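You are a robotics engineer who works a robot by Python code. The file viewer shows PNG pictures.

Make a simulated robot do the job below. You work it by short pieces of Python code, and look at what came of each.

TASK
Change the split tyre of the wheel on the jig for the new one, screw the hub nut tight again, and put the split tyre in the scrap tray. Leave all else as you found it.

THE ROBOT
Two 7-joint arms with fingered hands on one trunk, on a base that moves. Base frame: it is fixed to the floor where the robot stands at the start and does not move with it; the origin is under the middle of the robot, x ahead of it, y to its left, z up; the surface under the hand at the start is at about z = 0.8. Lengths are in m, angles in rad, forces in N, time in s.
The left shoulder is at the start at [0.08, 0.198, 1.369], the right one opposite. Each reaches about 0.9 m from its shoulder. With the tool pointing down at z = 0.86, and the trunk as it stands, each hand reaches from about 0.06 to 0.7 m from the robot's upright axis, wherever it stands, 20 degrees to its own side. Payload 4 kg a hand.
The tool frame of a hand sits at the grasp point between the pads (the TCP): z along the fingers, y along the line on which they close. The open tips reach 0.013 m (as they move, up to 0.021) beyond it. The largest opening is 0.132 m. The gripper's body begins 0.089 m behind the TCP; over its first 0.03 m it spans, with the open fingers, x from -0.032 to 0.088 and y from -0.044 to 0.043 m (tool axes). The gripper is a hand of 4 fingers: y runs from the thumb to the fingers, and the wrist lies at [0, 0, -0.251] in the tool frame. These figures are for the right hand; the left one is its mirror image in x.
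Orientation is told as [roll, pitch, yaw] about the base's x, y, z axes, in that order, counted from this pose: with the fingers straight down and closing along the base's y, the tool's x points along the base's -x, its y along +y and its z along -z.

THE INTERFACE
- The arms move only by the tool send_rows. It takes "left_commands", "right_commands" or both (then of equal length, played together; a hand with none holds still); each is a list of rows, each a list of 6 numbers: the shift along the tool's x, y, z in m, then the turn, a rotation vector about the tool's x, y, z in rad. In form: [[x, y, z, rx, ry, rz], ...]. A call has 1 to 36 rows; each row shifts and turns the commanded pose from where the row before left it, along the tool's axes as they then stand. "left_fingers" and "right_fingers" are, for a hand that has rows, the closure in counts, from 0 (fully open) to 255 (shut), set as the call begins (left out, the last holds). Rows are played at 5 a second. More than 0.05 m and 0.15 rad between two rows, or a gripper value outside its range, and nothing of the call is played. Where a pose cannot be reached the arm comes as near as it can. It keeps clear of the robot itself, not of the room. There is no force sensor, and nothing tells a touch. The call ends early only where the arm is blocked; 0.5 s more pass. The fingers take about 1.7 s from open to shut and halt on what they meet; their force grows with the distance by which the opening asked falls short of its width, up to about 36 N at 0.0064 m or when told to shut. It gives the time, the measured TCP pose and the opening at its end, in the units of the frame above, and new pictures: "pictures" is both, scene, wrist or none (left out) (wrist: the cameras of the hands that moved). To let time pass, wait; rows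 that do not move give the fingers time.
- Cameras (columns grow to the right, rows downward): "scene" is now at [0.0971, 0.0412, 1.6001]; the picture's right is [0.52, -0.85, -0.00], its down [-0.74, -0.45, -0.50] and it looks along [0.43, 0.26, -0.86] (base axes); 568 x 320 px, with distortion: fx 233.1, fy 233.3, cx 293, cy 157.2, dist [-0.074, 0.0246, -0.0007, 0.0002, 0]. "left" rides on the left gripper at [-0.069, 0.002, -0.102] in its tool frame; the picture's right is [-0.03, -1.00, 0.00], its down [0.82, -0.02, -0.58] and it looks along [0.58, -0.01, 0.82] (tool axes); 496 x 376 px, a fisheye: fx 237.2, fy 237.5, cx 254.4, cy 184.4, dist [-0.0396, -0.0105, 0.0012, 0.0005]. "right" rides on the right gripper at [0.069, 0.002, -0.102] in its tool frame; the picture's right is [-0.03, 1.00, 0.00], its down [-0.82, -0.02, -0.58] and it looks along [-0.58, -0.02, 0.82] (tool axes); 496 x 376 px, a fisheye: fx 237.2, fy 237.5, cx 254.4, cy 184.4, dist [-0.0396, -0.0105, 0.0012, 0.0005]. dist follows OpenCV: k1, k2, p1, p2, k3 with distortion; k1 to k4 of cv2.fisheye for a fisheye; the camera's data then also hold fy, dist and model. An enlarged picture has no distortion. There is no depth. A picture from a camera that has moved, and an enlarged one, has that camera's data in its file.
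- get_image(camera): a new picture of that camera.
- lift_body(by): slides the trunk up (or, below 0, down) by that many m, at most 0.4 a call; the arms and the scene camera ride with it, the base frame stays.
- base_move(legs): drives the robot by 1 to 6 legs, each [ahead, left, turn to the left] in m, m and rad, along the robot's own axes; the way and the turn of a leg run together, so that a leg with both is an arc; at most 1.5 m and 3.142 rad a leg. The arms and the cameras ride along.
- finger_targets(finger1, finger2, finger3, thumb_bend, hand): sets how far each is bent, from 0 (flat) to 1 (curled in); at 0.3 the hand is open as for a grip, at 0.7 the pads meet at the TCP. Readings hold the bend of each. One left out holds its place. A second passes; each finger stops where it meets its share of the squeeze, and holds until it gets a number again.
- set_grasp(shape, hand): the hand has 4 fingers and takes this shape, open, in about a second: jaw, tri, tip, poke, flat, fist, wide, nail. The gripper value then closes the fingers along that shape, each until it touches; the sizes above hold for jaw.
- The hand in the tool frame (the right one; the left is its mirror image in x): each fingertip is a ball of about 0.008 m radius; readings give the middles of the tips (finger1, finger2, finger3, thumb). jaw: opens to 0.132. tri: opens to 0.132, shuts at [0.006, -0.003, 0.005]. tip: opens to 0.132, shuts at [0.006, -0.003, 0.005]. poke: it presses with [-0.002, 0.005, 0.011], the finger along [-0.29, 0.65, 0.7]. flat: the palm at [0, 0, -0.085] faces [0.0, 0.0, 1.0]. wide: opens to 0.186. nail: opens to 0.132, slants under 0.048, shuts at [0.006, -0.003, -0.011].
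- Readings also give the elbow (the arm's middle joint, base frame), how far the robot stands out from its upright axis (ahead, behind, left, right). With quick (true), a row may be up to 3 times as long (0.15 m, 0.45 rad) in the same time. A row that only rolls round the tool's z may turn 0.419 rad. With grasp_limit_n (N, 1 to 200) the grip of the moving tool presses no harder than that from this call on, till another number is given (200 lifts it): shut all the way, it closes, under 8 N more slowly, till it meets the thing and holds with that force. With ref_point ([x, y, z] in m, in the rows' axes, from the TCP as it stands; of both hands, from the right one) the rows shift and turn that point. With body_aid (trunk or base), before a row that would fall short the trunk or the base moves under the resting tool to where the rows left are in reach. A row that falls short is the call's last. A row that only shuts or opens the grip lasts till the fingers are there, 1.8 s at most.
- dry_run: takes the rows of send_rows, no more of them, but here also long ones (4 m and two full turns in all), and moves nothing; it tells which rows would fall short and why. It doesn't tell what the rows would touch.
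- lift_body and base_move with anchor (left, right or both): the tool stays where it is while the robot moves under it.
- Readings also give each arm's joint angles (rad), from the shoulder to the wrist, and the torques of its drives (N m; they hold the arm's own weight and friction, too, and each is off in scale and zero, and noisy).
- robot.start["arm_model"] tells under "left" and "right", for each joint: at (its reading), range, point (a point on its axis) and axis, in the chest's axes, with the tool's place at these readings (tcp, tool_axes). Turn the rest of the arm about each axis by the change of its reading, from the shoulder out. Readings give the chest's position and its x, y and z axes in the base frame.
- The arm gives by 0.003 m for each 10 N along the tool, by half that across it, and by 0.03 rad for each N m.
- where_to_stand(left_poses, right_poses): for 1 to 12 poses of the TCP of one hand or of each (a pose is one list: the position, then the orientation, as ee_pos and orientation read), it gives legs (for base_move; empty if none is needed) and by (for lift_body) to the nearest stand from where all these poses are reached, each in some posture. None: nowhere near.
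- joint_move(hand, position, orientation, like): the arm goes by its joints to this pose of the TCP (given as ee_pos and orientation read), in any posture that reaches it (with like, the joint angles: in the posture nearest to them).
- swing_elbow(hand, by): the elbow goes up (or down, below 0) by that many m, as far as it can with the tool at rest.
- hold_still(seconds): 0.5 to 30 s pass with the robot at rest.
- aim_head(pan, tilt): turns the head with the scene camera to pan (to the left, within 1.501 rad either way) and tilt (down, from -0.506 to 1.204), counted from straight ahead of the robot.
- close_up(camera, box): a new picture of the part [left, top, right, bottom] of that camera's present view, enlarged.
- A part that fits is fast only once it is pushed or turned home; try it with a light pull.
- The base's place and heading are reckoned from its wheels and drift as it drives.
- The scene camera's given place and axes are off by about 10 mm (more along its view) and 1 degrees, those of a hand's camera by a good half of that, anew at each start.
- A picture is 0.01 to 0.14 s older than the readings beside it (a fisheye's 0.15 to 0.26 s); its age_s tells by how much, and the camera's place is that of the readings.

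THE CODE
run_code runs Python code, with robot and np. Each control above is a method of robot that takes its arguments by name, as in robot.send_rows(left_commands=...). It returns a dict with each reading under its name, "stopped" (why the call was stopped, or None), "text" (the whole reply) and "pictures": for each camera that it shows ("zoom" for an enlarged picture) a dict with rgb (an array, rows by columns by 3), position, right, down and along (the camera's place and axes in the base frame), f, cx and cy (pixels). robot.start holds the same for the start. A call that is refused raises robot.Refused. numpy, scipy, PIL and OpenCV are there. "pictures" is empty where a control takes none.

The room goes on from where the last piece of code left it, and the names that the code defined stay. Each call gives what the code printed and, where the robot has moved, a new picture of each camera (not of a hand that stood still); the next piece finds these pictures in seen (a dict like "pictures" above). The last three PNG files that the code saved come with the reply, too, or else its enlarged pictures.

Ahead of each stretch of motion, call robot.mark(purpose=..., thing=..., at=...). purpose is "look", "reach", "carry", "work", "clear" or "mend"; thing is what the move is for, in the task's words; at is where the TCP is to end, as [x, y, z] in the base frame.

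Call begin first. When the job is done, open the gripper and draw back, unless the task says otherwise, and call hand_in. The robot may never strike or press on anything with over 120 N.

Request:
begin()

```text
The code runs in /workdir/runs/start0.
time: 0.0
left_ee_pos: [0.3567, 0.3913, 1.0335]
left_orientation: [-0.003, 0.002, 0.0]
left_finger_gap: 0.132
left_shape: jaw
left_bend: [0.3, 0.3, 0.3, 0.3]
left_fingertips: [[-0.0188, 0.0744, 0.005], [0.0176, 0.0736, 0.0048], [0.0184, -0.0741, 0.0047], [-0.0182, -0.0745, 0.0048]]
left_joint angles: [0.616, -0.705, 1.663, 1.105, 1.847, 2.861, 2.801]
left_joint torques: [0.48, 4.27, 10.46, 4.61, 0.06, 0.05, -0.03]
left_elbow: [0.1211, 0.2265, 1.1738]
right_ee_pos: [0.5892, 0.1021, 1.0604]
right_orientation: [0.0, 0.0, 0.001]
right_finger_gap: 0.1318
right_shape: jaw
right_bend: [0.3, 0.3, 0.3, 0.3]
right_fingertips: [[0.0183, 0.0743, 0.0049], [-0.0186, 0.0736, 0.0056], [-0.0178, -0.0737, 0.0048], [0.0185, -0.0739, 0.0049]]
right_joint angles: [-0.532, 0.815, 0.401, 0.75, 2.094, 2.58, 1.056]
right_joint torques: [0.08, 19.24, 13.06, 5.72, -0.09, -0.03, -0.02]
right_elbow: [0.3309, -0.048, 1.2292]
trunk travel left (down, up): [-0.778, 0.062]
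robot x, y, heading: [-0.0017, 0.0016, 0.003]
stands out: [0.647, 0.275, 0.476, 0.289]
chest position: [0.0034, 0.0021, 1.3675]
chest axes: [[1.0, 0.0, -0.0023], [0.0, 1.0, -0.0013], [0.0023, 0.0013, 1.0]]
head pan, tilt: [0.552, 1.042]
at 0 s; pictures: scene, right, left
```

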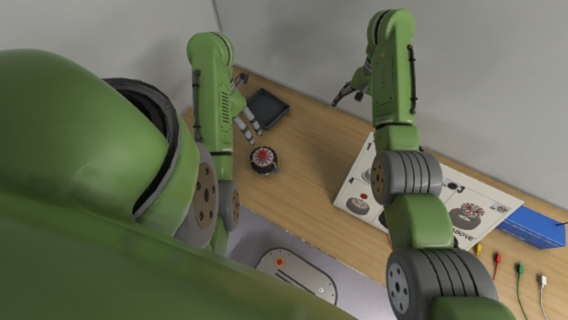

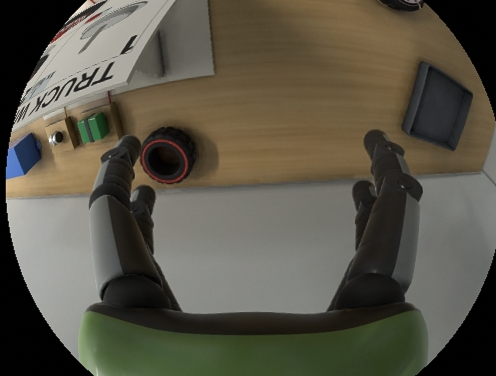

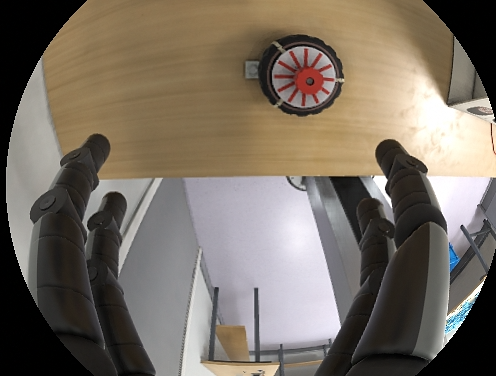

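```python
import json
print(robot.start.keys())
for k,v in robot.start['pictures'].items():
    print(k,{a:(b if a!='rgb' else b.shape) for a,b in v.items()})
print(robot.start['arm_model'])
r=robot.close_up(camera='scene',box=[320,110,540,270])
r=robot.close_up(camera='left',box=[230,20,370,130])
r=robot.close_up(camera='right',box=[0,0,230,200])
```

```text
dict_keys(['stopped', 'text', 'time', 'left_ee_pos', 'left_orientation', 'left_finger_gap', 'left_shape', 'left_bend', 'left_fingertips', 'left_joint angles', 'left_joint torques', 'left_elbow', 'right_ee_pos', 'right_orientation', 'right_finger_gap', 'right_shape', 'right_bend', 'right_fingertips', 'right_joint angles', 'right_joint torques', 'right_elbow', 'trunk travel left (down, up)', 'robot x, y, heading', 'stands out', 'chest position', 'chest axes', 'head pan, tilt', 'pictures', 'arm_model'])
scene {'position': array([0.0971, 0.0412, 1.6001]), 'right': array([ 5.244e-01, -8.515e-01, -1.000e-04]), 'down': array([-0.7365, -0.4536, -0.5018]), 'along': array([ 0.4272,  0.2632, -0.865 ]), 'f': 233.1, 'cx': 293.0, 'cy': 157.2, 'fy': 233.3, 'dist': array([-0.074 ,  0.0246, -0.0007,  0.0002,  0.    ]), 'model': 'radial', 'age_s': 0.049, 'rgb': (320, 568, 3)}
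right {'position': array([0.5205, 0.1034, 1.1628]), 'right': array([ 0.0246,  0.9997, -0.0014]), 'down': array([ 0.817 , -0.0193,  0.5764]), 'along': array([ 0.5762, -0.0154, -0.8172]), 'f': 237.2, 'cx': 254.4, 'cy': 184.4, 'fy': 237.5, 'dist': array([-0.0396, -0.0105,  0.0012,  0.0005]), 'model': 'fisheye', 'age_s': 0.205, 'rgb': (376, 496, 3)}
left {'position': array([0.4259, 0.3943, 1.1342]), 'right': array([ 0.0251, -0.9997,  0.002 ]), 'down': array([-0.8149, -0.0192,  0.5793]), 'along': array([-0.5791, -0.0162, -0.8151]), 'f': 237.2, 'cx': 254.4, 'cy': 184.4, 'fy': 237.5, 'dist': array([-0.0396, -0.0105,  0.0012,  0.0005]), 'model': 'fisheye', 'age_s': 0.229, 'rgb': (376, 496, 3)}
{'left': {'at': [0.61593, -0.70581, 1.6633, 1.1041, 1.84708, 2.86025, 2.8016], 'range': [[-1.8675, 1.8675], [-1.15192, 2.16421], [-0.45379, 1.65806], [0.03491, 2.56563], [-2.86234, 2.86234], [-2.86234, 2.86234], [-3.00197, 3.00197]], 'point': [[0.0767, 0.1956, 0.1006], [0.0769, 0.1957, 0.0006], [-0.0117, 0.1329, -0.1275], [0.1174, 0.2244, -0.1943], [0.2016, 0.2839, -0.1798], [0.3507, 0.3895, -0.0815], [0.3509, 0.3896, -0.1515]], 'axis': [[-0.0023, -0.0013, 1.0], [0.5778, -0.8162, 0.0002], [0.5778, -0.8162, 0.0002], [0.5778, -0.8162, 0.0002], [-0.7188, -0.509, -0.4736], [-0.8181, -0.2896, 0.4968], [-0.0035, -0.0017, 1.0]], 'slides': [False, False, False, False, False, False, False], 'tcp': [0.3516, 0.3899, -0.3329], 'tool_axes': [[-1.0, 0.0001, -0.0035], [0.0001, 1.0, 0.0017], [0.0035, 0.0017, -1.0]]}, 'right': {'at': [-0.53198, 0.81437, 0.40195, 0.75014, 2.09474, 2.5789, 1.0561], 'range': [[-1.8675, 1.8675], [-1.15192, 2.16421], [-0.45379, 1.65806], [0.03491, 2.56563], [-2.86234, 2.86234], [-2.86234, 2.86234], [-3.00197, 3.00197]], 'point': [[0.0767, -0.1995, 0.1001], [0.0769, -0.1993, 0.0001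], [0.1824, -0.1372, -0.1149], [0.329, -0.051, -0.1389], [0.4186, 0.0018, -0.1342], [0.5834, 0.0987, -0.0537], [0.5837, 0.0989, -0.1237]], 'axis': [[0.0023, 0.0013, -1.0], [0.5072, -0.8618, 0.0], [0.5072, -0.8618, 0.0], [0.5072, -0.8618, 0.0], [0.7943, 0.4674, 0.388], [0.4283, 0.7547, -0.497], [0.0037, 0.0021, -1.0]], 'slides': [False, False, False, False, False, False, False], 'tcp': [0.5844, 0.0993, -0.3051], 'tool_axes': [[-1.0, 0.0002, -0.0037], [0.0002, 1.0, 0.0021], [0.0037, 0.0021, -1.0]]}}
at 0 s; pictures: 002_zoom.png, 003_zoom.png, 004_zoom.png
```

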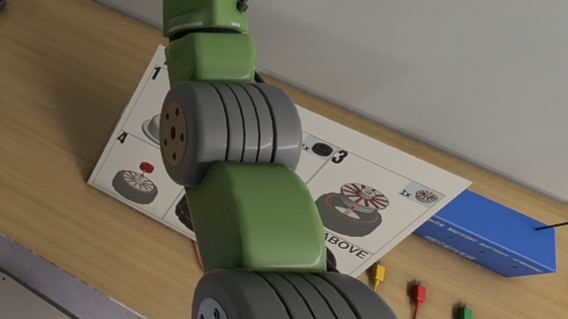

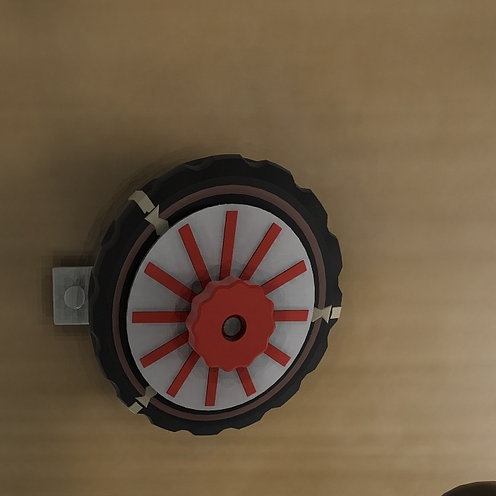

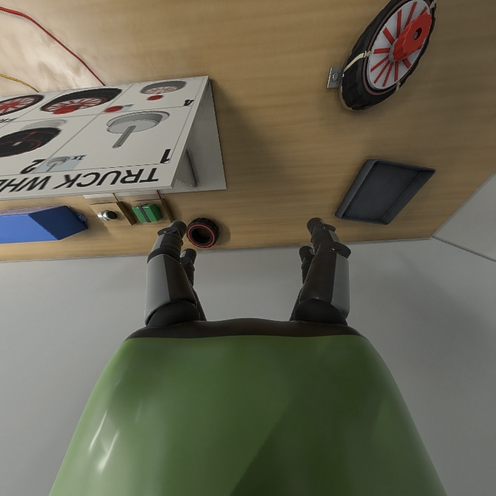

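```python
import cv2, numpy as np
from PIL import Image
from scipy.spatial.transform import Rotation as Rot
np.set_printoptions(precision=4,suppress=True)
def ray(p,u,v):
    K=np.array([[p['f'],0,p['cx']],[0,p.get('fy',p['f']),p['cy']],[0,0,1.]])
    pt=np.array([[[u,v]]],float)
    m=p.get('model')
    if m=='fisheye': x=cv2.fisheye.undistortPoints(pt,K,np.array(p['dist'],float).reshape(4,1))[0,0]
    elif m=='radial': x=cv2.undistortPoints(pt,K,np.array(p['dist'],float))[0,0]
    else: x=np.array([(u-p['cx'])/p['f'],(v-p['cy'])/p.get('fy',p['f'])])
    d=x[0]*np.array(p['right'])+x[1]*np.array(p['down'])+np.array(p['along'])
    return np.array(p['position']),d/np.linalg.norm(d)
def onz(p,u,v,z):
    o,d=ray(p,u,v); return o+d*(z-o[2])/d[2]
def proj(p,P):
    P=np.atleast_2d(P).astype(float)
    Rm=np.array([p['right'],p['down'],p['along']]); X=(P-p['position'])@Rm.T
    K=np.array([[p['f'],0,p['cx']],[0,p.get('fy',p['f']),p['cy']],[0,0,1.]])
    m=p.get('model')
    if m=='fisheye': return cv2.fisheye.projectPoints(X[None],np.zeros(3),np.zeros(3),K,np.array(p['dist'],float))[0][0]
    d=np.array(p['dist'],float) if m=='radial' else np.zeros(5)
    return cv2.projectPoints(X,np.zeros(3),np.zeros(3),K,d)[0][:,0]
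def tri(*rs):
    A=np.zeros((3,3));b=np.zeros(3)
    for o,d in rs:
        M=np.eye(3)-np.outer(d,d);A+=M;b+=M@o
    P=np.linalg.solve(A,b)
    return P,[float(np.linalg.norm(np.cross(P-o,d))) for o,d in rs]
def info(p): return {a:(b if a!='rgb' else b.shape) for a,b in p.items()}
Z={}
def zoom(cam,box,name=None):
    r=robot.close_up(camera=cam,box=box); p=r['pictures']['zoom']
    if name: Z[name]=p
    return p
S0=robot.start['pictures']
p=zoom('scene',[225,75,305,185],'s0');print(info(p))
p=zoom('right',[125,115,215,195],'r0');print(info(p))
p=zoom('left',[255,30,350,125],'l0');print(info(p))
```

```text
{'position': array([0.0971, 0.0412, 1.6001]), 'right': array([ 0.5244, -0.8515, -0.0001]), 'down': array([-0.7365, -0.4536, -0.5018]), 'along': array([ 0.4272,  0.2632, -0.865 ]), 'f': 668.2, 'cx': 365.6, 'cy': 238.6, 'age_s': 0.049, 'rgb': (319, 568, 3)}
{'position': array([0.5205, 0.1034, 1.1628]), 'right': array([ 0.0246,  0.9997, -0.0014]), 'down': array([ 0.817 , -0.0193,  0.5764]), 'along': array([ 0.5762, -0.0154, -0.8172]), 'f': 1045.6, 'cx': 671.3, 'cy': 401.1, 'age_s': 0.205, 'rgb': (496, 496, 3)}
{'position': array([0.4259, 0.3943, 1.1342]), 'right': array([ 0.0251, -0.9997,  0.002 ]), 'down': array([-0.8149, -0.0192,  0.5793]), 'along': array([-0.5791, -0.0162, -0.8151]), 'f': 832.0, 'cx': 27.0, 'cy': 709.2, 'age_s': 0.229, 'rgb': (496, 496, 3)}
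at 0 s; pictures: 005_zoom.png, 006_zoom.png, 007_zoom.png
```

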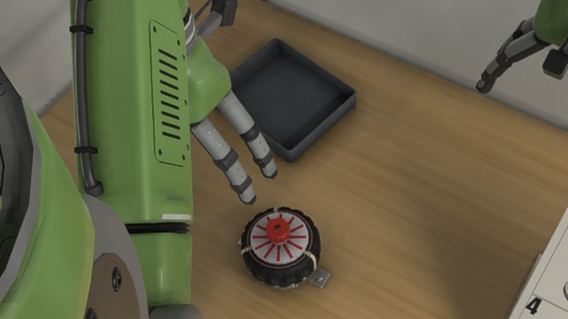

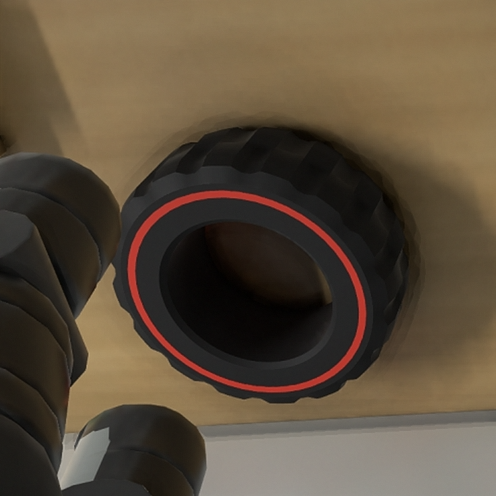

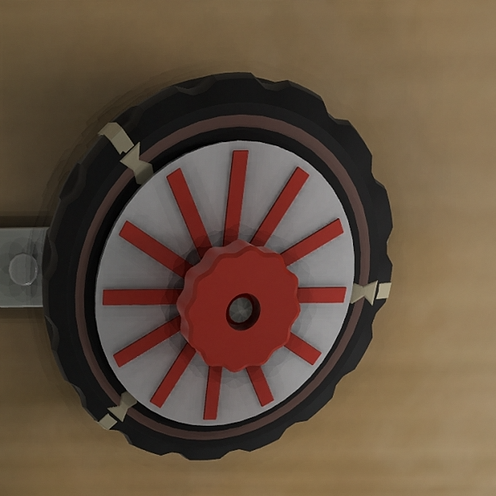

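```python
p=zoom('scene',[238,135,290,185],'s1');print(info(p))
p=zoom('scene',[330,135,420,235],'s2');print(info(p))
p=zoom('scene',[420,165,520,255],'s3');print(info(p))
```

```text
{'position': array([0.0971, 0.0412, 1.6001]), 'right': array([ 0.5244, -0.8515, -0.0001]), 'down': array([-0.7365, -0.4536, -0.5018]), 'along': array([ 0.4272,  0.2632, -0.865 ]), 'f': 1480.5, 'cx': 469.0, 'cy': 141.4, 'age_s': 0.049, 'rgb': (319, 568, 3)}
{'position': array([0.0971, 0.0412, 1.6001]), 'right': array([ 0.5244, -0.8515, -0.0001]), 'down': array([-0.7365, -0.4536, -0.5018]), 'along': array([ 0.4272,  0.2632, -0.865 ]), 'f': 724.5, 'cx': 23.4, 'cy': 70.3, 'age_s': 0.049, 'rgb': (319, 568, 3)}
{'position': array([0.0971, 0.0412, 1.6001]), 'right': array([ 0.5244, -0.8515, -0.0001]), 'down': array([-0.7365, -0.4536, -0.5018]), 'along': array([ 0.4272,  0.2632, -0.865 ]), 'f': 778.9, 'cx': -333.7, 'cy': -27.0, 'age_s': 0.049, 'rgb': (319, 568, 3)}
at 0 s; pictures: 008_zoom.png, 009_zoom.png, 010_zoom.png
```

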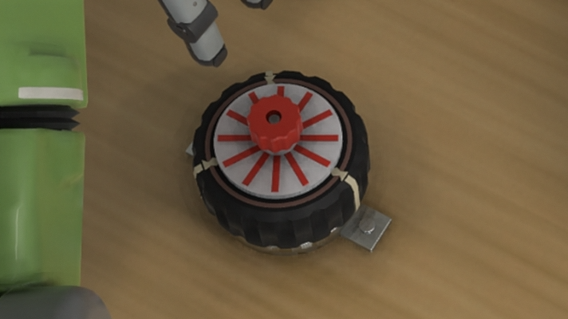

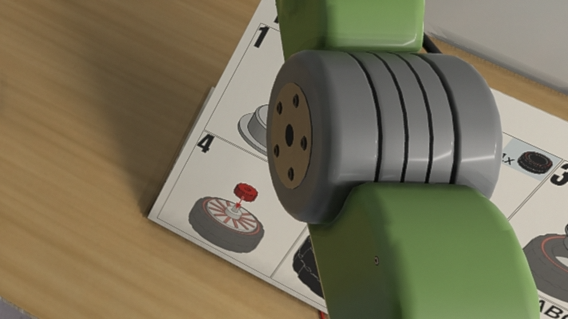

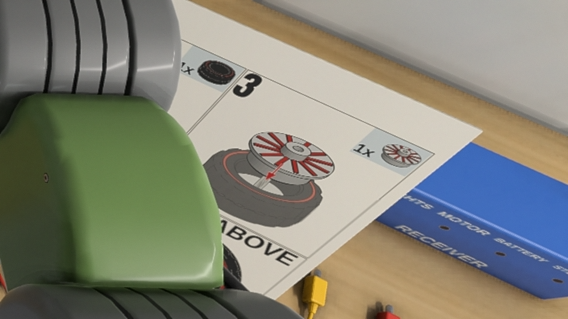

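```python
p=zoom('right',[40,0,170,100],'r1');print(info(p))
Image.fromarray(p['rgb'][::-1,::-1]).resize((992,992)).save('a.png')
p=zoom('right',[365,0,440,30],'r2');print(info(p))
Image.fromarray(p['rgb'][::-1,::-1]).resize((992,992)).save('b.png')
p=zoom('right',[390,50,485,160],'r3');print(info(p))
Image.fromarray(p['rgb']).save('c.png')
```

```text
{'position': array([0.5205, 0.1034, 1.1628]), 'right': array([ 0.0246,  0.9997, -0.0014]), 'down': array([ 0.817 , -0.0193,  0.5764]), 'along': array([ 0.5762, -0.0154, -0.8172]), 'f': 283.3, 'cx': 607.4, 'cy': 607.4, 'age_s': 0.205, 'rgb': (496, 496, 3)}
{'position': array([0.5205, 0.1034, 1.1628]), 'right': array([ 0.0246,  0.9997, -0.0014]), 'down': array([ 0.817 , -0.0193,  0.5764]), 'along': array([ 0.5762, -0.0154, -0.8172]), 'f': 328.0, 'cx': -207.5, 'cy': 703.2, 'age_s': 0.205, 'rgb': (496, 496, 3)}
{'position': array([0.5205, 0.1034, 1.1628]), 'right': array([ 0.0246,  0.9997, -0.0014]), 'down': array([ 0.817 , -0.0193,  0.5764]), 'along': array([ 0.5762, -0.0154, -0.8172]), 'f': 244.8, 'cx': -29.1, 'cy': 524.8, 'age_s': 0.205, 'rgb': (496, 496, 3)}
at 0 s; pictures: a.png, b.png, c.png
```

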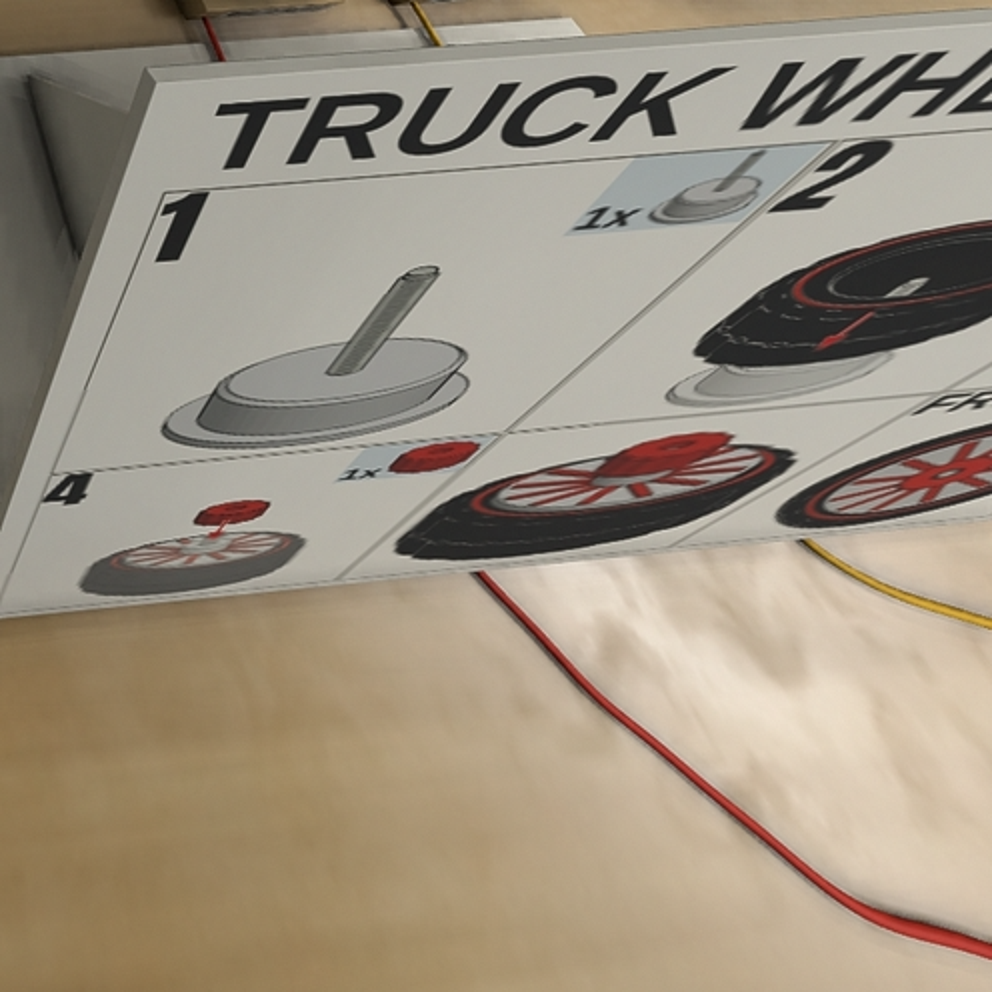

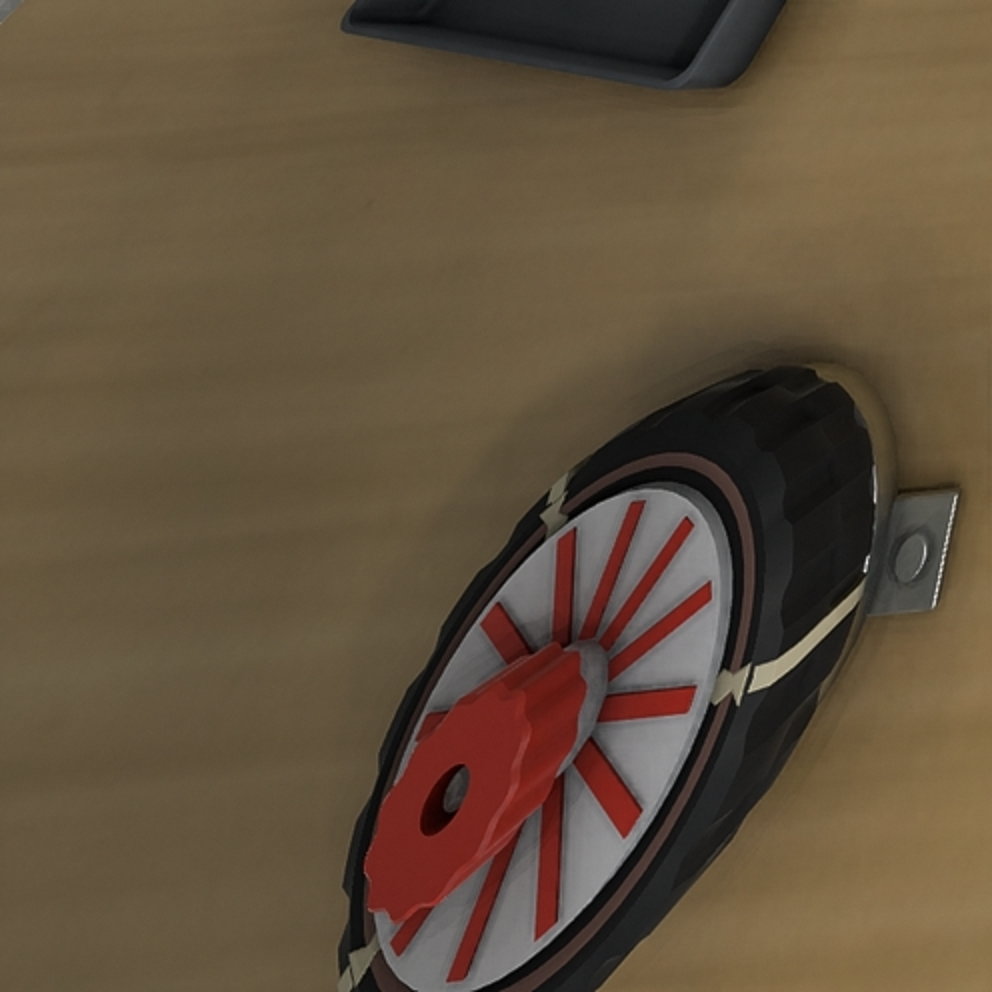

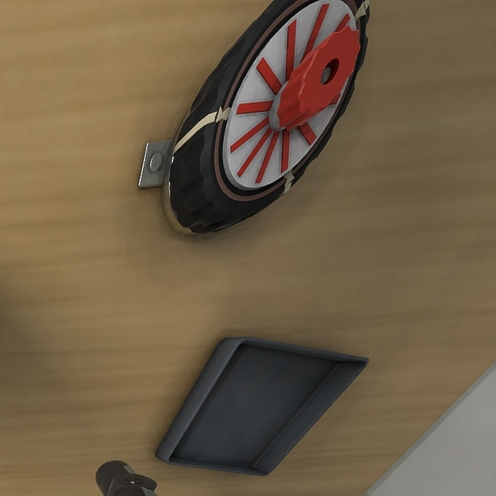

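```python
print('nut top',tri(ray(Z['l0'],242,311),ray(Z['s1'],274,117),ray(Z['r3'],330,70)))
print('nut top',tri(ray(Z['l0'],242,311),ray(Z['r2'],273,95)))
print('nut top',tri(ray(Z['l0'],242,311),ray(Z['s1'],274,117)))
print('bolt right',tri(ray(Z['s1'],367,225),ray(Z['r3'],156,161),ray(Z['r2'],495-454,495-279)))
# crack inner ends
print('crack A (toward -y)',tri(ray(Z['l0'],355,294),ray(Z['s1'],335,171),ray(Z['r2'],495-357,495-344)))
print('crack B (far)',tri(ray(Z['l0'],145,178),ray(Z['s1'],270,84),ray(Z['r2'],495-277,495-266)))
print('crack C (near)',tri(ray(Z['l0'],130,399),ray(Z['s1'],216,162)))
print('tray corners')
for a,b in [((277,38),(368,360)),((357,92),(157,458)),((289,151),(228,338))]:
    print(onz(Z['s0'],*a,0.82),onz(Z['r3'],*b,0.82))
print(onz(Z['r3'],266,475,0.82))
print('new tyre',onz(Z['r0'],247,290,0.835),onz(Z['r0'],247,290,0.80))
```

```text
nut top (array([0.3903, 0.3366, 0.8958]), [0.0042560704417191125, 0.01917213478042021, 0.018423263346573793])
nut top (array([0.3822, 0.3309, 0.8735]), [5.790607056078957e-05, 5.790607056078839e-05])
nut top (array([0.3902, 0.3434, 0.9231]), [0.0005769783985572547, 0.0005769783985572455])
bolt right (array([0.3945, 0.2739, 0.8212]), [0.024684359296043592, 0.012509072916910299, 0.012175446743844453])
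crack A (toward -y) (array([0.3919, 0.2987, 0.8712]), [0.004674687997299853, 0.01832662527533496, 0.01795167248127088])
crack B (far) (array([0.4178, 0.3619, 0.868 ]), [0.00432669707204257, 0.02120127312249511, 0.019877307264523292])
crack C (near) (array([0.3621, 0.3647, 0.8966]), [0.0014589296315482454, 0.001458929631548145])
tray corners
[0.7292 0.6006 0.82  ] [0.5393 0.5631 0.82  ]
[0.6986 0.4273 0.82  ] [0.6512 0.3669 0.82  ]
[0.5497 0.4514 0.82  ] [0.5147 0.3892 0.82  ]
[0.6815 0.5405 0.82  ]
new tyre [ 0.6995 -0.0531  0.835 ] [ 0.7186 -0.0698  0.8   ]
at 0 s; pictures: none, as the robot has not moved
```

```python
R0=np.diag([-1.,1,-1])
def Rof(o): return Rot.from_euler('xyz',o).as_matrix()@R0
def pose(st,h): return np.array(st[h+'_ee_pos']),Rof(st[h+'_orientation'])
st=robot.start
def tips(st,h):
    P,R=pose(st,h); return P+np.array(st[h+'_fingertips'])@R.T
def draw(p,pts,name,sc=2,col=(0,255,0),lines=None):
    im=cv2.resize(np.ascontiguousarray(p['rgb']),None,fx=sc,fy=sc,interpolation=cv2.INTER_CUBIC)
    if pts is not None and len(pts):
        for q in proj(p,pts):
            cv2.circle(im,tuple(int(round((c+0.5)*sc-0.5)) for c in q),2,col,-1)
    if lines:
        for L in lines:
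            q=((proj(p,L)+0.5)*sc-0.5)
            cv2.polylines(im,[np.round(q*16).astype(np.int32)],False,col,1,cv2.LINE_AA,4)
    Image.fromarray(im).save(name)
T=np.vstack([tips(st,'left'),tips(st,'right')])
draw(Z['s0'],T,'a.png')
draw(S0['left'],tips(st,'left'),'b.png')
draw(S0['right'],tips(st,'right'),'c.png')
print(T)
```

```text
[[0.3755 0.4657 1.0282]
 [0.3391 0.4649 1.0285]
 [0.3383 0.3172 1.0291]
 [0.3749 0.3168 1.0289]
 [0.5708 0.1764 1.0555]
 [0.6077 0.1757 1.0548]
 [0.6071 0.0284 1.0556]
 [0.5708 0.0282 1.0555]]
at 0 s; pictures: a.png, b.png, c.png
```

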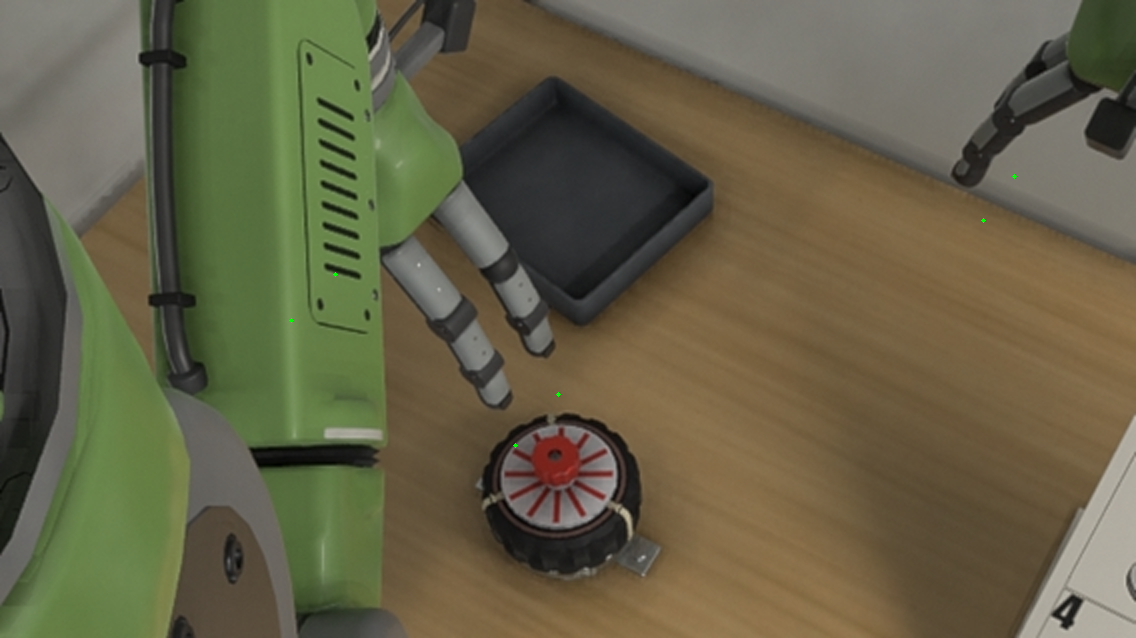

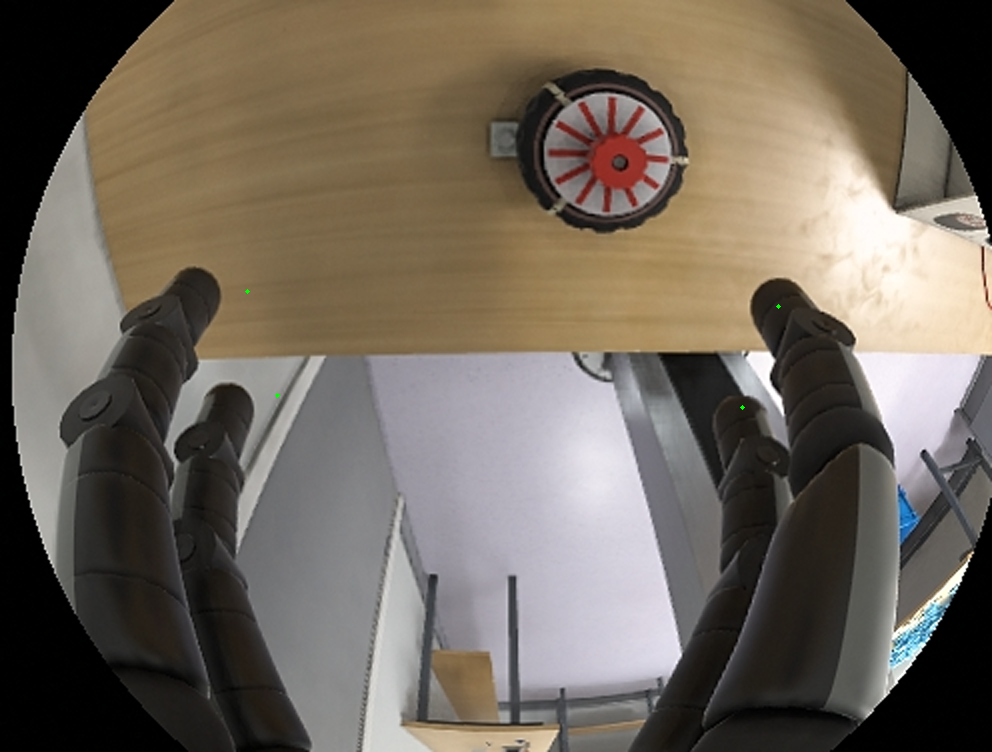

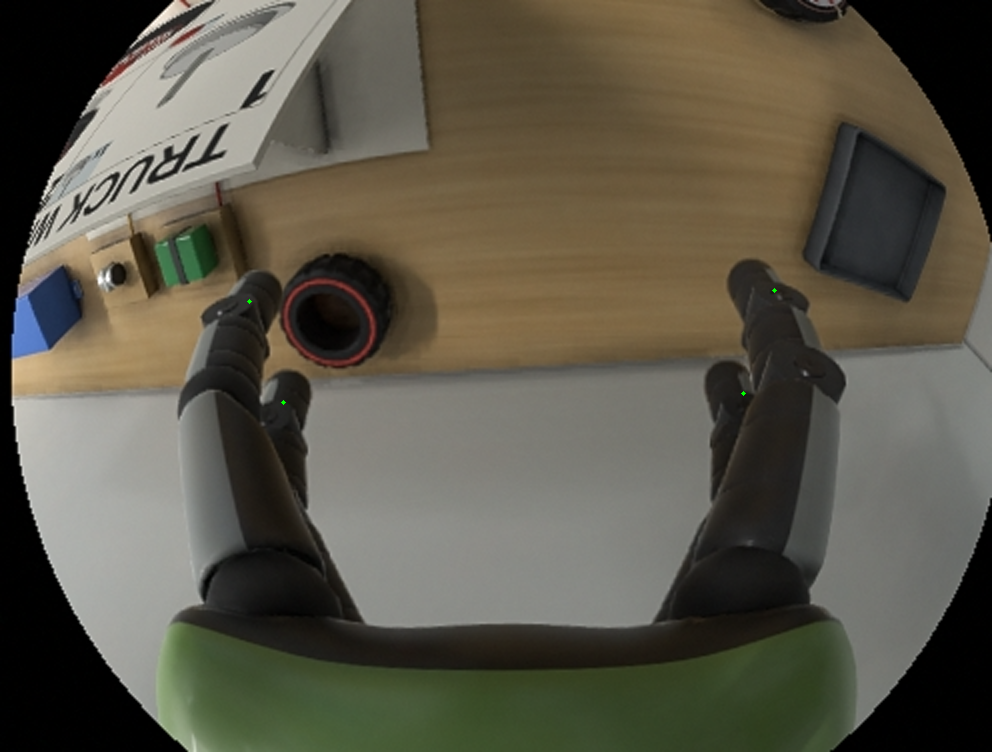

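```python
def mosaic(ps,name,n=2):
    ims=[p['rgb'] if isinstance(p,dict) else p for p in ps]
    rows=[np.hstack(ims[i:i+n]) for i in range(0,len(ims),n)]
    Image.fromarray(np.vstack(rows)).save(name)
def gam(im,g=0.6): return (255*(im/255.)**g).astype(np.uint8)
def zc(cam,u,v,w,name=None):
    return zoom(cam,[u-w,v-w,u+w,v+w],name)
for i,(u,v) in enumerate([(95,150),(113,207),(392,155),(371,212)]): zc('left',u,v,30,'lt%d'%i)
mosaic([gam(Z['lt%d'%i]['rgb']) for i in range(4)],'a.png')
for i,(u,v) in enumerate([(127,150),(143,200),(377,145),(363,195)]): zc('right',u,v,30,'rt%d'%i)
mosaic([gam(Z['rt%d'%i]['rgb']) for i in range(4)],'b.png')
zoom('scene',[225,112,275,148],'st0');zoom('scene',[320,82,370,118],'st1')
mosaic([Z['st0'],Z['st1']],'c.png',1)
for k in Z:
    if k[1]=='t':print(k,Z[k]['f'],Z[k]['cx'],Z[k]['cy'])
```

```text
lt0 961.7 1089.4 442.9
lt1 1161.2 1092.0 103.3
lt2 1175.6 -579.1 436.3
lt3 1359.6 -523.1 56.1
rt0 1248.0 1043.5 473.3
rt1 1435.3 1011.9 135.4
rt2 1274.2 -528.8 507.4
rt3 1467.5 -508.2 170.5
st0 2046.5 663.9 399.6
st1 2012.6 -170.3 657.7
at 0 s; pictures: a.png, b.png, c.png
```

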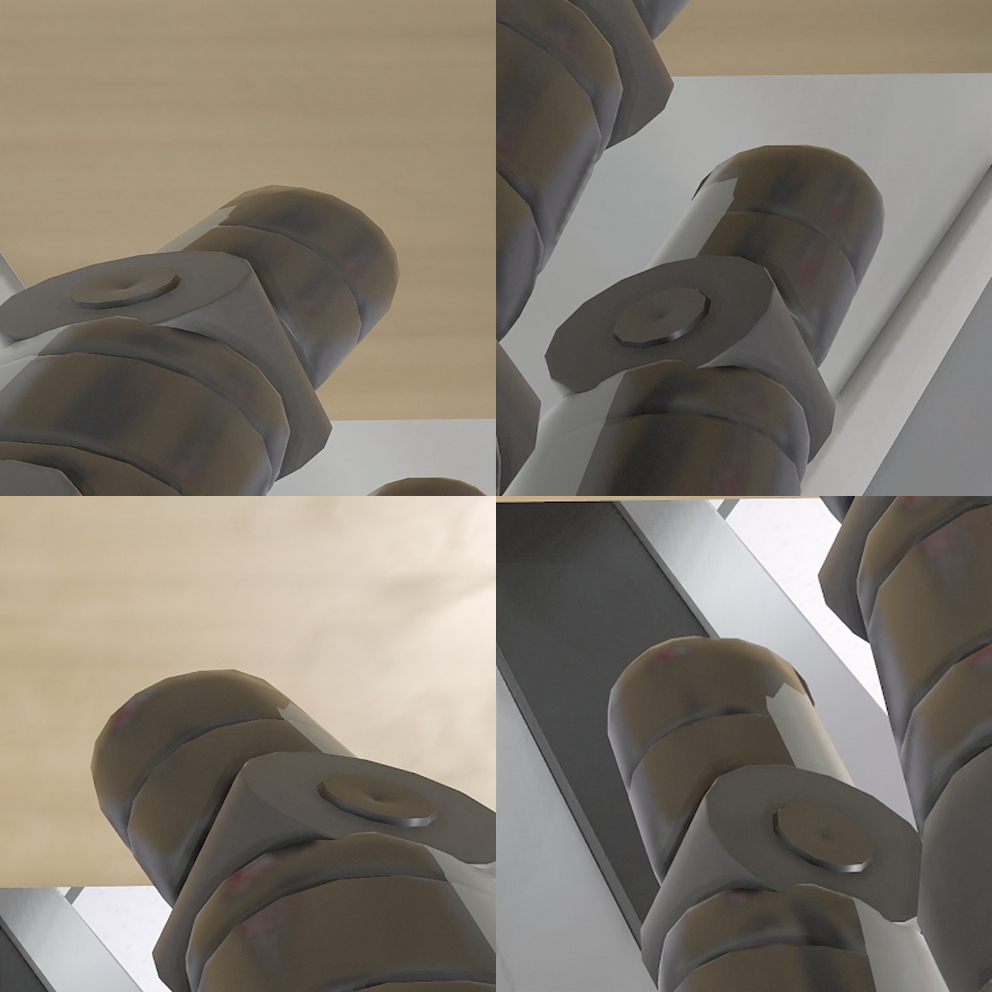

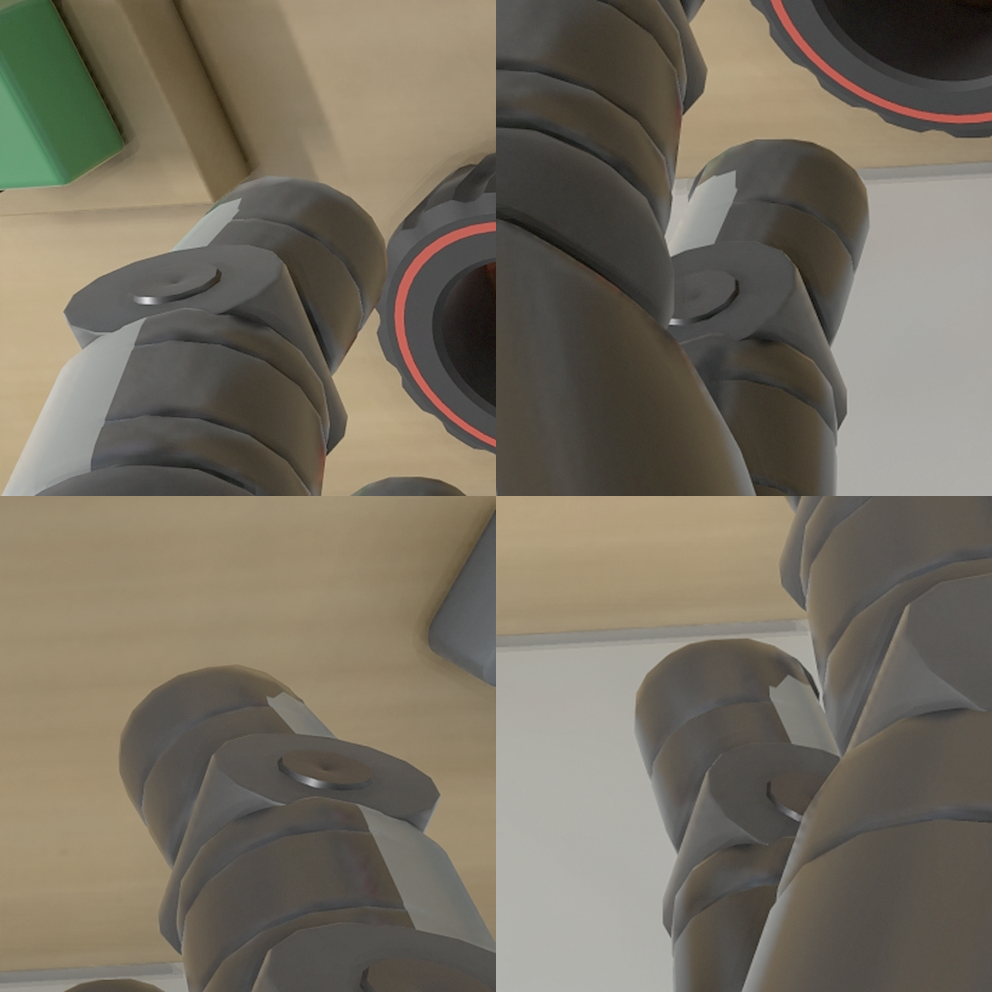

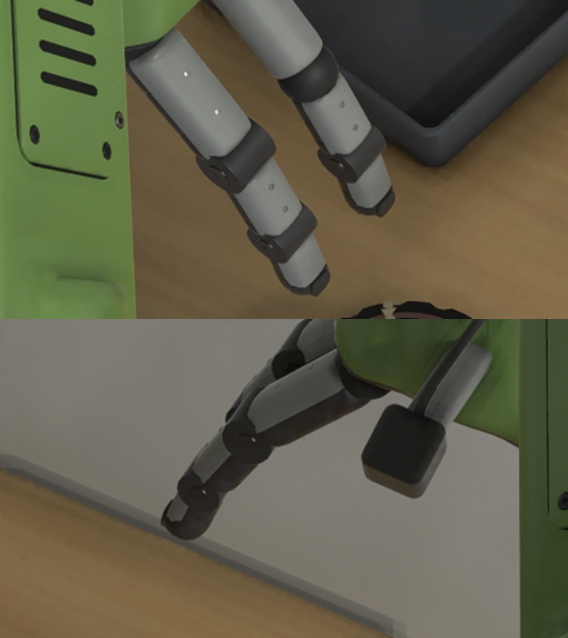

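```python
zoom('scene',[238,84,298,134],'s_tray')
zoom('right',[400,60,475,150],'r_tray')
zoom('scene',[325,185,365,215],'s_b1')
zoom('left',[425,70,490,135],'l_b1')
def pad(im,h=496,w=568):
    o=np.zeros((h,w,3),np.uint8);o[:im.shape[0],:im.shape[1]]=im;return o
mosaic([pad(gam(Z[k]['rgb'],0.7)) for k in ['s_tray','r_tray','s_b1','l_b1']],'a.png')
zoom('right',[150,5,230,85],'r_b2')
zoom('scene',[355,120,395,150],'s_b2')
zoom('right',[100,55,150,105],'r_b3')
zoom('scene',[485,190,568,260],'s_b3')
mosaic([pad(gam(Z[k]['rgb'],0.7)) for k in ['s_b2','r_b2','s_b3','r_b3']],'b.png')
```

```text
at 0 s; pictures: a.png, b.png
```

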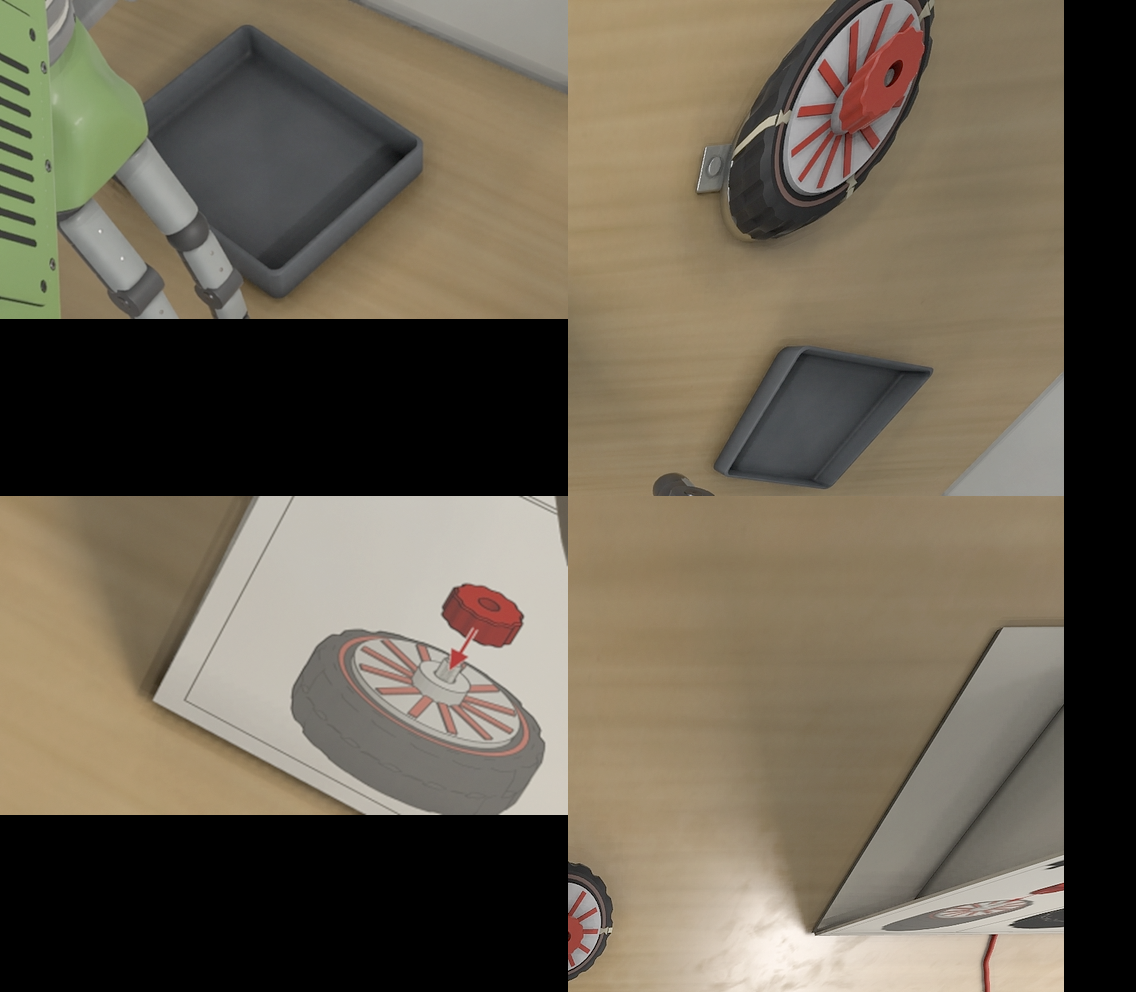

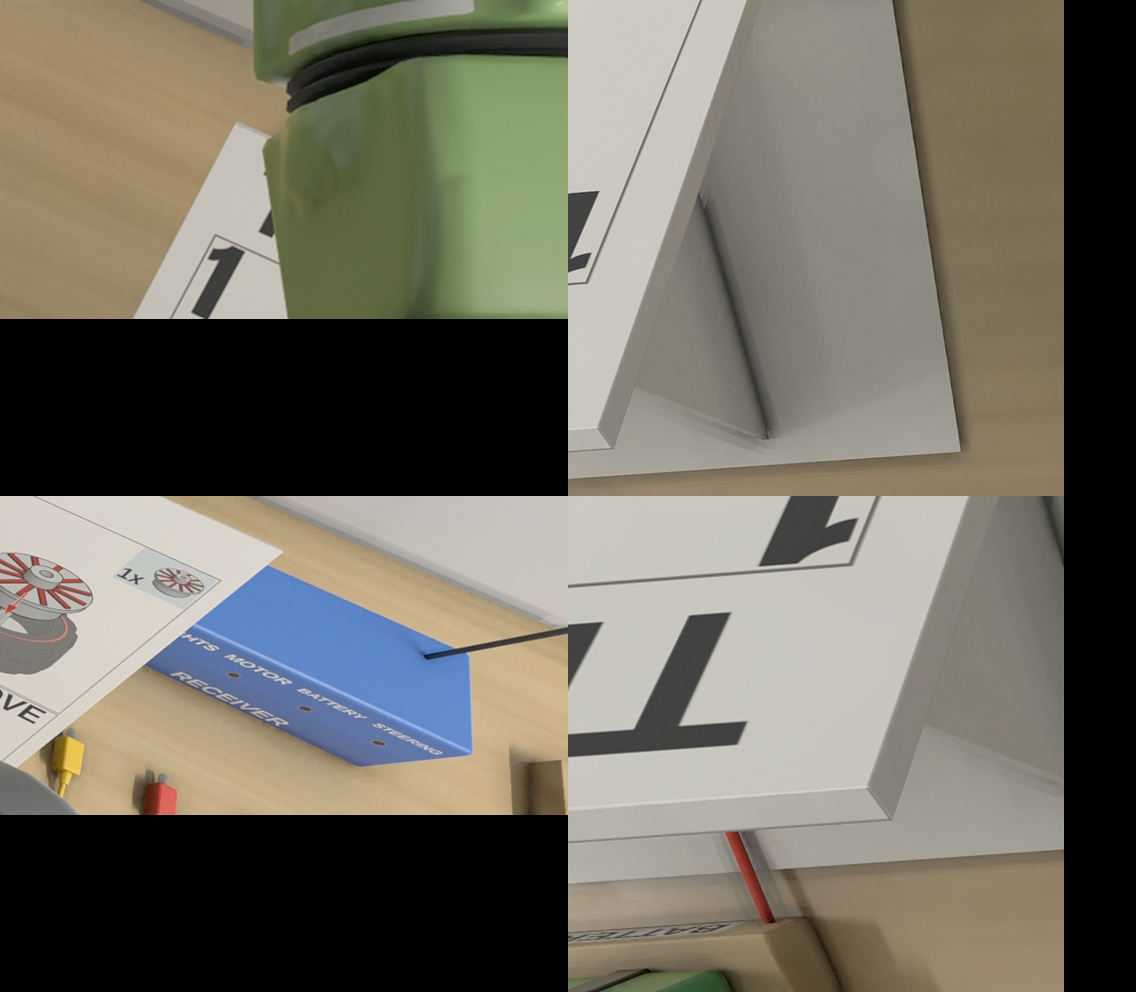

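```python
from scipy.optimize import least_squares
CAL={'scene':np.zeros(6),'left':np.zeros(6),'right':np.zeros(6)}
def camof(k): return {'s':'scene','l':'left','r':'right'}[k[0]]
def cor(p,c):
    if isinstance(c,str): c=CAL[c]
    A=np.array([p['right'],p['down'],p['along']]).T
    U,_,Vt=np.linalg.svd(A);A=U@Vt
    B=A@Rot.from_rotvec(c[3:]).as_matrix()
    q=dict(p);q['position']=np.array(p['position'])+A@c[:3];q['right'],q['down'],q['along']=B.T
    return q
def C(k): return cor(Z[k],camof(k))
def rr(u,v): return (495-(u-0.5)/2,495-(v-0.5)/2)
OBS={}  # name -> list of (zoomkey,u,v,sigma)
def ob(n,*l):
    OBS.setdefault(n,[]).extend([(a[0],a[1],a[2],a[3] if len(a)>3 else 1.5) for a in l])
ob('nut',('l0',242,311),('s1',274,117),('r2',*rr(444,800)))
ls=[(345,295),(340,225),(304,170),(241,151),(173,171),(123,227),(103,297),(117,360),(156,401),(210,418),(267,403),(317,358)]
ss=[(329,164),(338,138),(331,112),(309,93),(281,86),(251,94),(228,113),(218,139),(225,164),(247,184),(275,191),(305,184)]
rs={0:(694,697),1:(710,590),2:(690,520),3:(637,502),4:(568,529),5:(490,612),11:(632,825),10:(545,937),9:(457,980)}
for i in range(12):
    ob('sp%d'%i,('l0',*ls[i],2),('s1',*ss[i],2))
    if i in rs: ob('sp%d'%i,('r2',*rr(*rs[i]),2))
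ob('boltR',('s1',367,225),('r2',*rr(908,558)))
ob('plR1',('s1',391,219),('r2',*rr(959,490)))
ob('plR2',('s1',371,250),('r2',*rr(935,608)))
ob('trayFL',('s_tray',247,27,3),('r_tray',826-568,487,3))
ob('trayFR',('s_tray',417,143,3),('r_tray',728-568,473,3))
ob('trayNR',('s_tray',277,269,3),('r_tray',802-568,348,3))
ob('boardLL',('s_b1',154,701-496,3),('l_b1',815-568,935-496,2))
ob('baseFL',('l_b1',1001-568,628-496),('r_b2',960-568,451))
ob('boardTL',('s_b2',236,125,2),('r_b3',867-568,786-496,2))
ob('frame1',('s_b2',215,235),('r_b3',850-568,565-496))
TL=tips(st,'left');TR=tips(st,'right')
SIL=[('lt0',TL[0],[(232,203),(250,192),(275,185),(315,190),(360,210),(385,235),(398,262),(396,290)]),
('lt1',TL[1],[(u-496,v) for u,v in [(705,178),(730,157),(765,146),(810,146),(850,160),(875,183),(884,210)]]),
('lt2',TL[3],[(u,v-496) for u,v in [(100,808),(91,765),(103,722),(140,690),(190,672),(235,670),(270,686)]]),
('lt3',TL[2],[(u-496,v-496) for u,v in [(610,735),(609,697),(625,665),(660,643),(695,636),(745,643),(785,660)]]),
('rt0',TR[3],[(235,190),(250,180),(285,177),(330,188),(370,215),(386,248),(384,280)]),
('rt1',TR[2],[(u-496,v) for u,v in [(695,178),(720,152),(760,140),(810,142),(845,158),(865,185),(869,215)]]),
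('rt2',TR[0],[(u,v-496) for u,v in [(124,780),(120,745),(133,708),(165,680),(200,667),(240,665),(275,678)]]),
('rt3',TR[1],[(u-496,v-496) for u,v in [(637,730),(636,695),(655,665),(690,645),(735,639),(775,646),(802,665)]])]
KN=[('st0',TL[2],303,272,4),('st0',TL[3],369,196,4),('st1',TR[0],187,198,4)]
PTS={}
def BA(verbose=True,extra=None):
    names=list(OBS)
    X0=[PTS[n] if n in PTS else tri(*[ray(C(k),u,v) for k,u,v,s in OBS[n]])[0] for n in names]
    cams=['scene','left','right']
    def res(x,det=False):
        cal={c:x[6*i:6*i+6] for i,c in enumerate(cams)}
        X=x[19:].reshape(-1,3); cache={}
        def G(k):
            if k not in cache: cache[k]=cor(Z[k],cal[camof(k)])
            return cache[k]
        out=[];lab=[]
        for c in cams:
            s=np.array([.01,.01,.015,.017,.017,.017])*(1 if c=='scene' else .6)
            out+=list(cal[c]/s);lab+=['prior'+c]*6
        for n,P in zip(names,X):
            for k,u,v,s in OBS[n]:
                out+=list((proj(G(k),P)[0]-(u,v))/s);lab+=[n+':'+k]*2
        for k,P,u,v,s in KN:
            out+=list((proj(G(k),P)[0]-(u,v))/s);lab+=['kn'+k]*2
        for k,P,l in SIL:
            for u,v in l:
                o,d=ray(G(k),u,v);out.append((np.linalg.norm(np.cross(P-o,d))-x[18])/0.001);lab.append('sil'+k)
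        out.append((x[18]-.008)/.001);lab.append('rad')
        if extra:
            e=extra(dict(zip(names,X)),G);out+=list(e);lab+=['extra']*len(e)
        return (np.array(out),lab) if det else np.array(out)
    x0=np.concatenate([CAL[c] for c in cams]+[[.008]]+X0)
    s=least_squares(res,x0,x_scale=0.01,loss='soft_l1',f_scale=2)
    for i,c in enumerate(cams): CAL[c]=s.x[6*i:6*i+6]
    for n,P in zip(names,s.x[19:].reshape(-1,3)): PTS[n]=P
    r,lab=res(s.x,True)
    cov=np.linalg.inv(s.jac.T@s.jac);sd=np.sqrt(np.diag(cov))
    if verbose:
        for i,c in enumerate(cams):print(c,CAL[c],sd[6*i:6*i+6])
        print('rad',s.x[18],'rms',np.sqrt(np.mean(r**2)),[(l,round(v,1)) for l,v in zip(lab,r) if abs(v)>2])
        for i,n in enumerate(names):print(n,PTS[n],sd[19+3*i:22+3*i])
BA()
```

```text
scene [-0.0038  0.0001  0.0022 -0.0358  0.0194 -0.0076] [0.0047 0.0053 0.0021 0.0073 0.0062 0.0047]
left [ 0.0076 -0.0032  0.0153  0.0055  0.0075  0.0014] [0.0011 0.0009 0.0006 0.0069 0.0065 0.0033]
right [ 0.0011  0.0021 -0.0082 -0.0011  0.0041  0.0029] [0.001  0.0008 0.0007 0.005  0.0053 0.0027]
rad 0.008261796469191942 rms 0.3545724820936599 [('priorscene', np.float64(-2.1))]
nut [0.3826 0.3286 0.8887] [0.0009 0.0007 0.0017]
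sp0 [0.3838 0.2945 0.8643] [0.0011 0.0009 0.0019]
sp1 [0.4004 0.2999 0.8642] [0.001  0.0009 0.0019]
sp2 [0.4124 0.3124 0.8643] [0.001  0.0008 0.0019]
sp3 [0.416  0.3295 0.8645] [0.0011 0.0008 0.0019]
sp4 [0.4113 0.3462 0.864 ] [0.0011 0.0008 0.002 ]
sp5 [0.3982 0.3579 0.864 ] [0.0011 0.0008 0.0021]
sp6 [0.3811 0.3618 0.8634] [0.0011 0.0009 0.0027]
sp7 [0.3646 0.3565 0.8636] [0.0012 0.0009 0.0026]
sp8 [0.3536 0.3438 0.8642] [0.0012 0.0009 0.0024]
sp9 [0.3491 0.3268 0.865 ] [0.0011 0.0009 0.002 ]
sp10 [0.3539 0.3105 0.8651] [0.0011 0.0009 0.002 ]
sp11 [0.3669 0.2987 0.865 ] [0.0011 0.0009 0.0019]
boltR [0.3843 0.2727 0.8095] [0.0014 0.0013 0.0026]
plR1 [0.3965 0.2637 0.8049] [0.0014 0.0013 0.0027]
plR2 [0.3732 0.2623 0.806 ] [0.0014 0.0012 0.0026]
trayFL [0.6809 0.5468 0.826 ] [0.005  0.0066 0.0077]
trayFR [0.6524 0.3873 0.8314] [0.0056 0.0054 0.0089]
trayNR [0.515  0.406  0.8339] [0.0024 0.0036 0.0052]
boardLL [0.3784 0.0354 0.8069] [0.0019 0.0015 0.0041]
baseFL [0.5691 0.0429 0.8041] [0.0014 0.0017 0.0042]
boardTL [0.5286 0.0421 1.0652] [0.0005 0.0012 0.0021]
frame1 [0.5134 0.0326 1.0392] [0.0005 0.0011 0.0019]
at 0 s; pictures: none, as the robot has not moved
```

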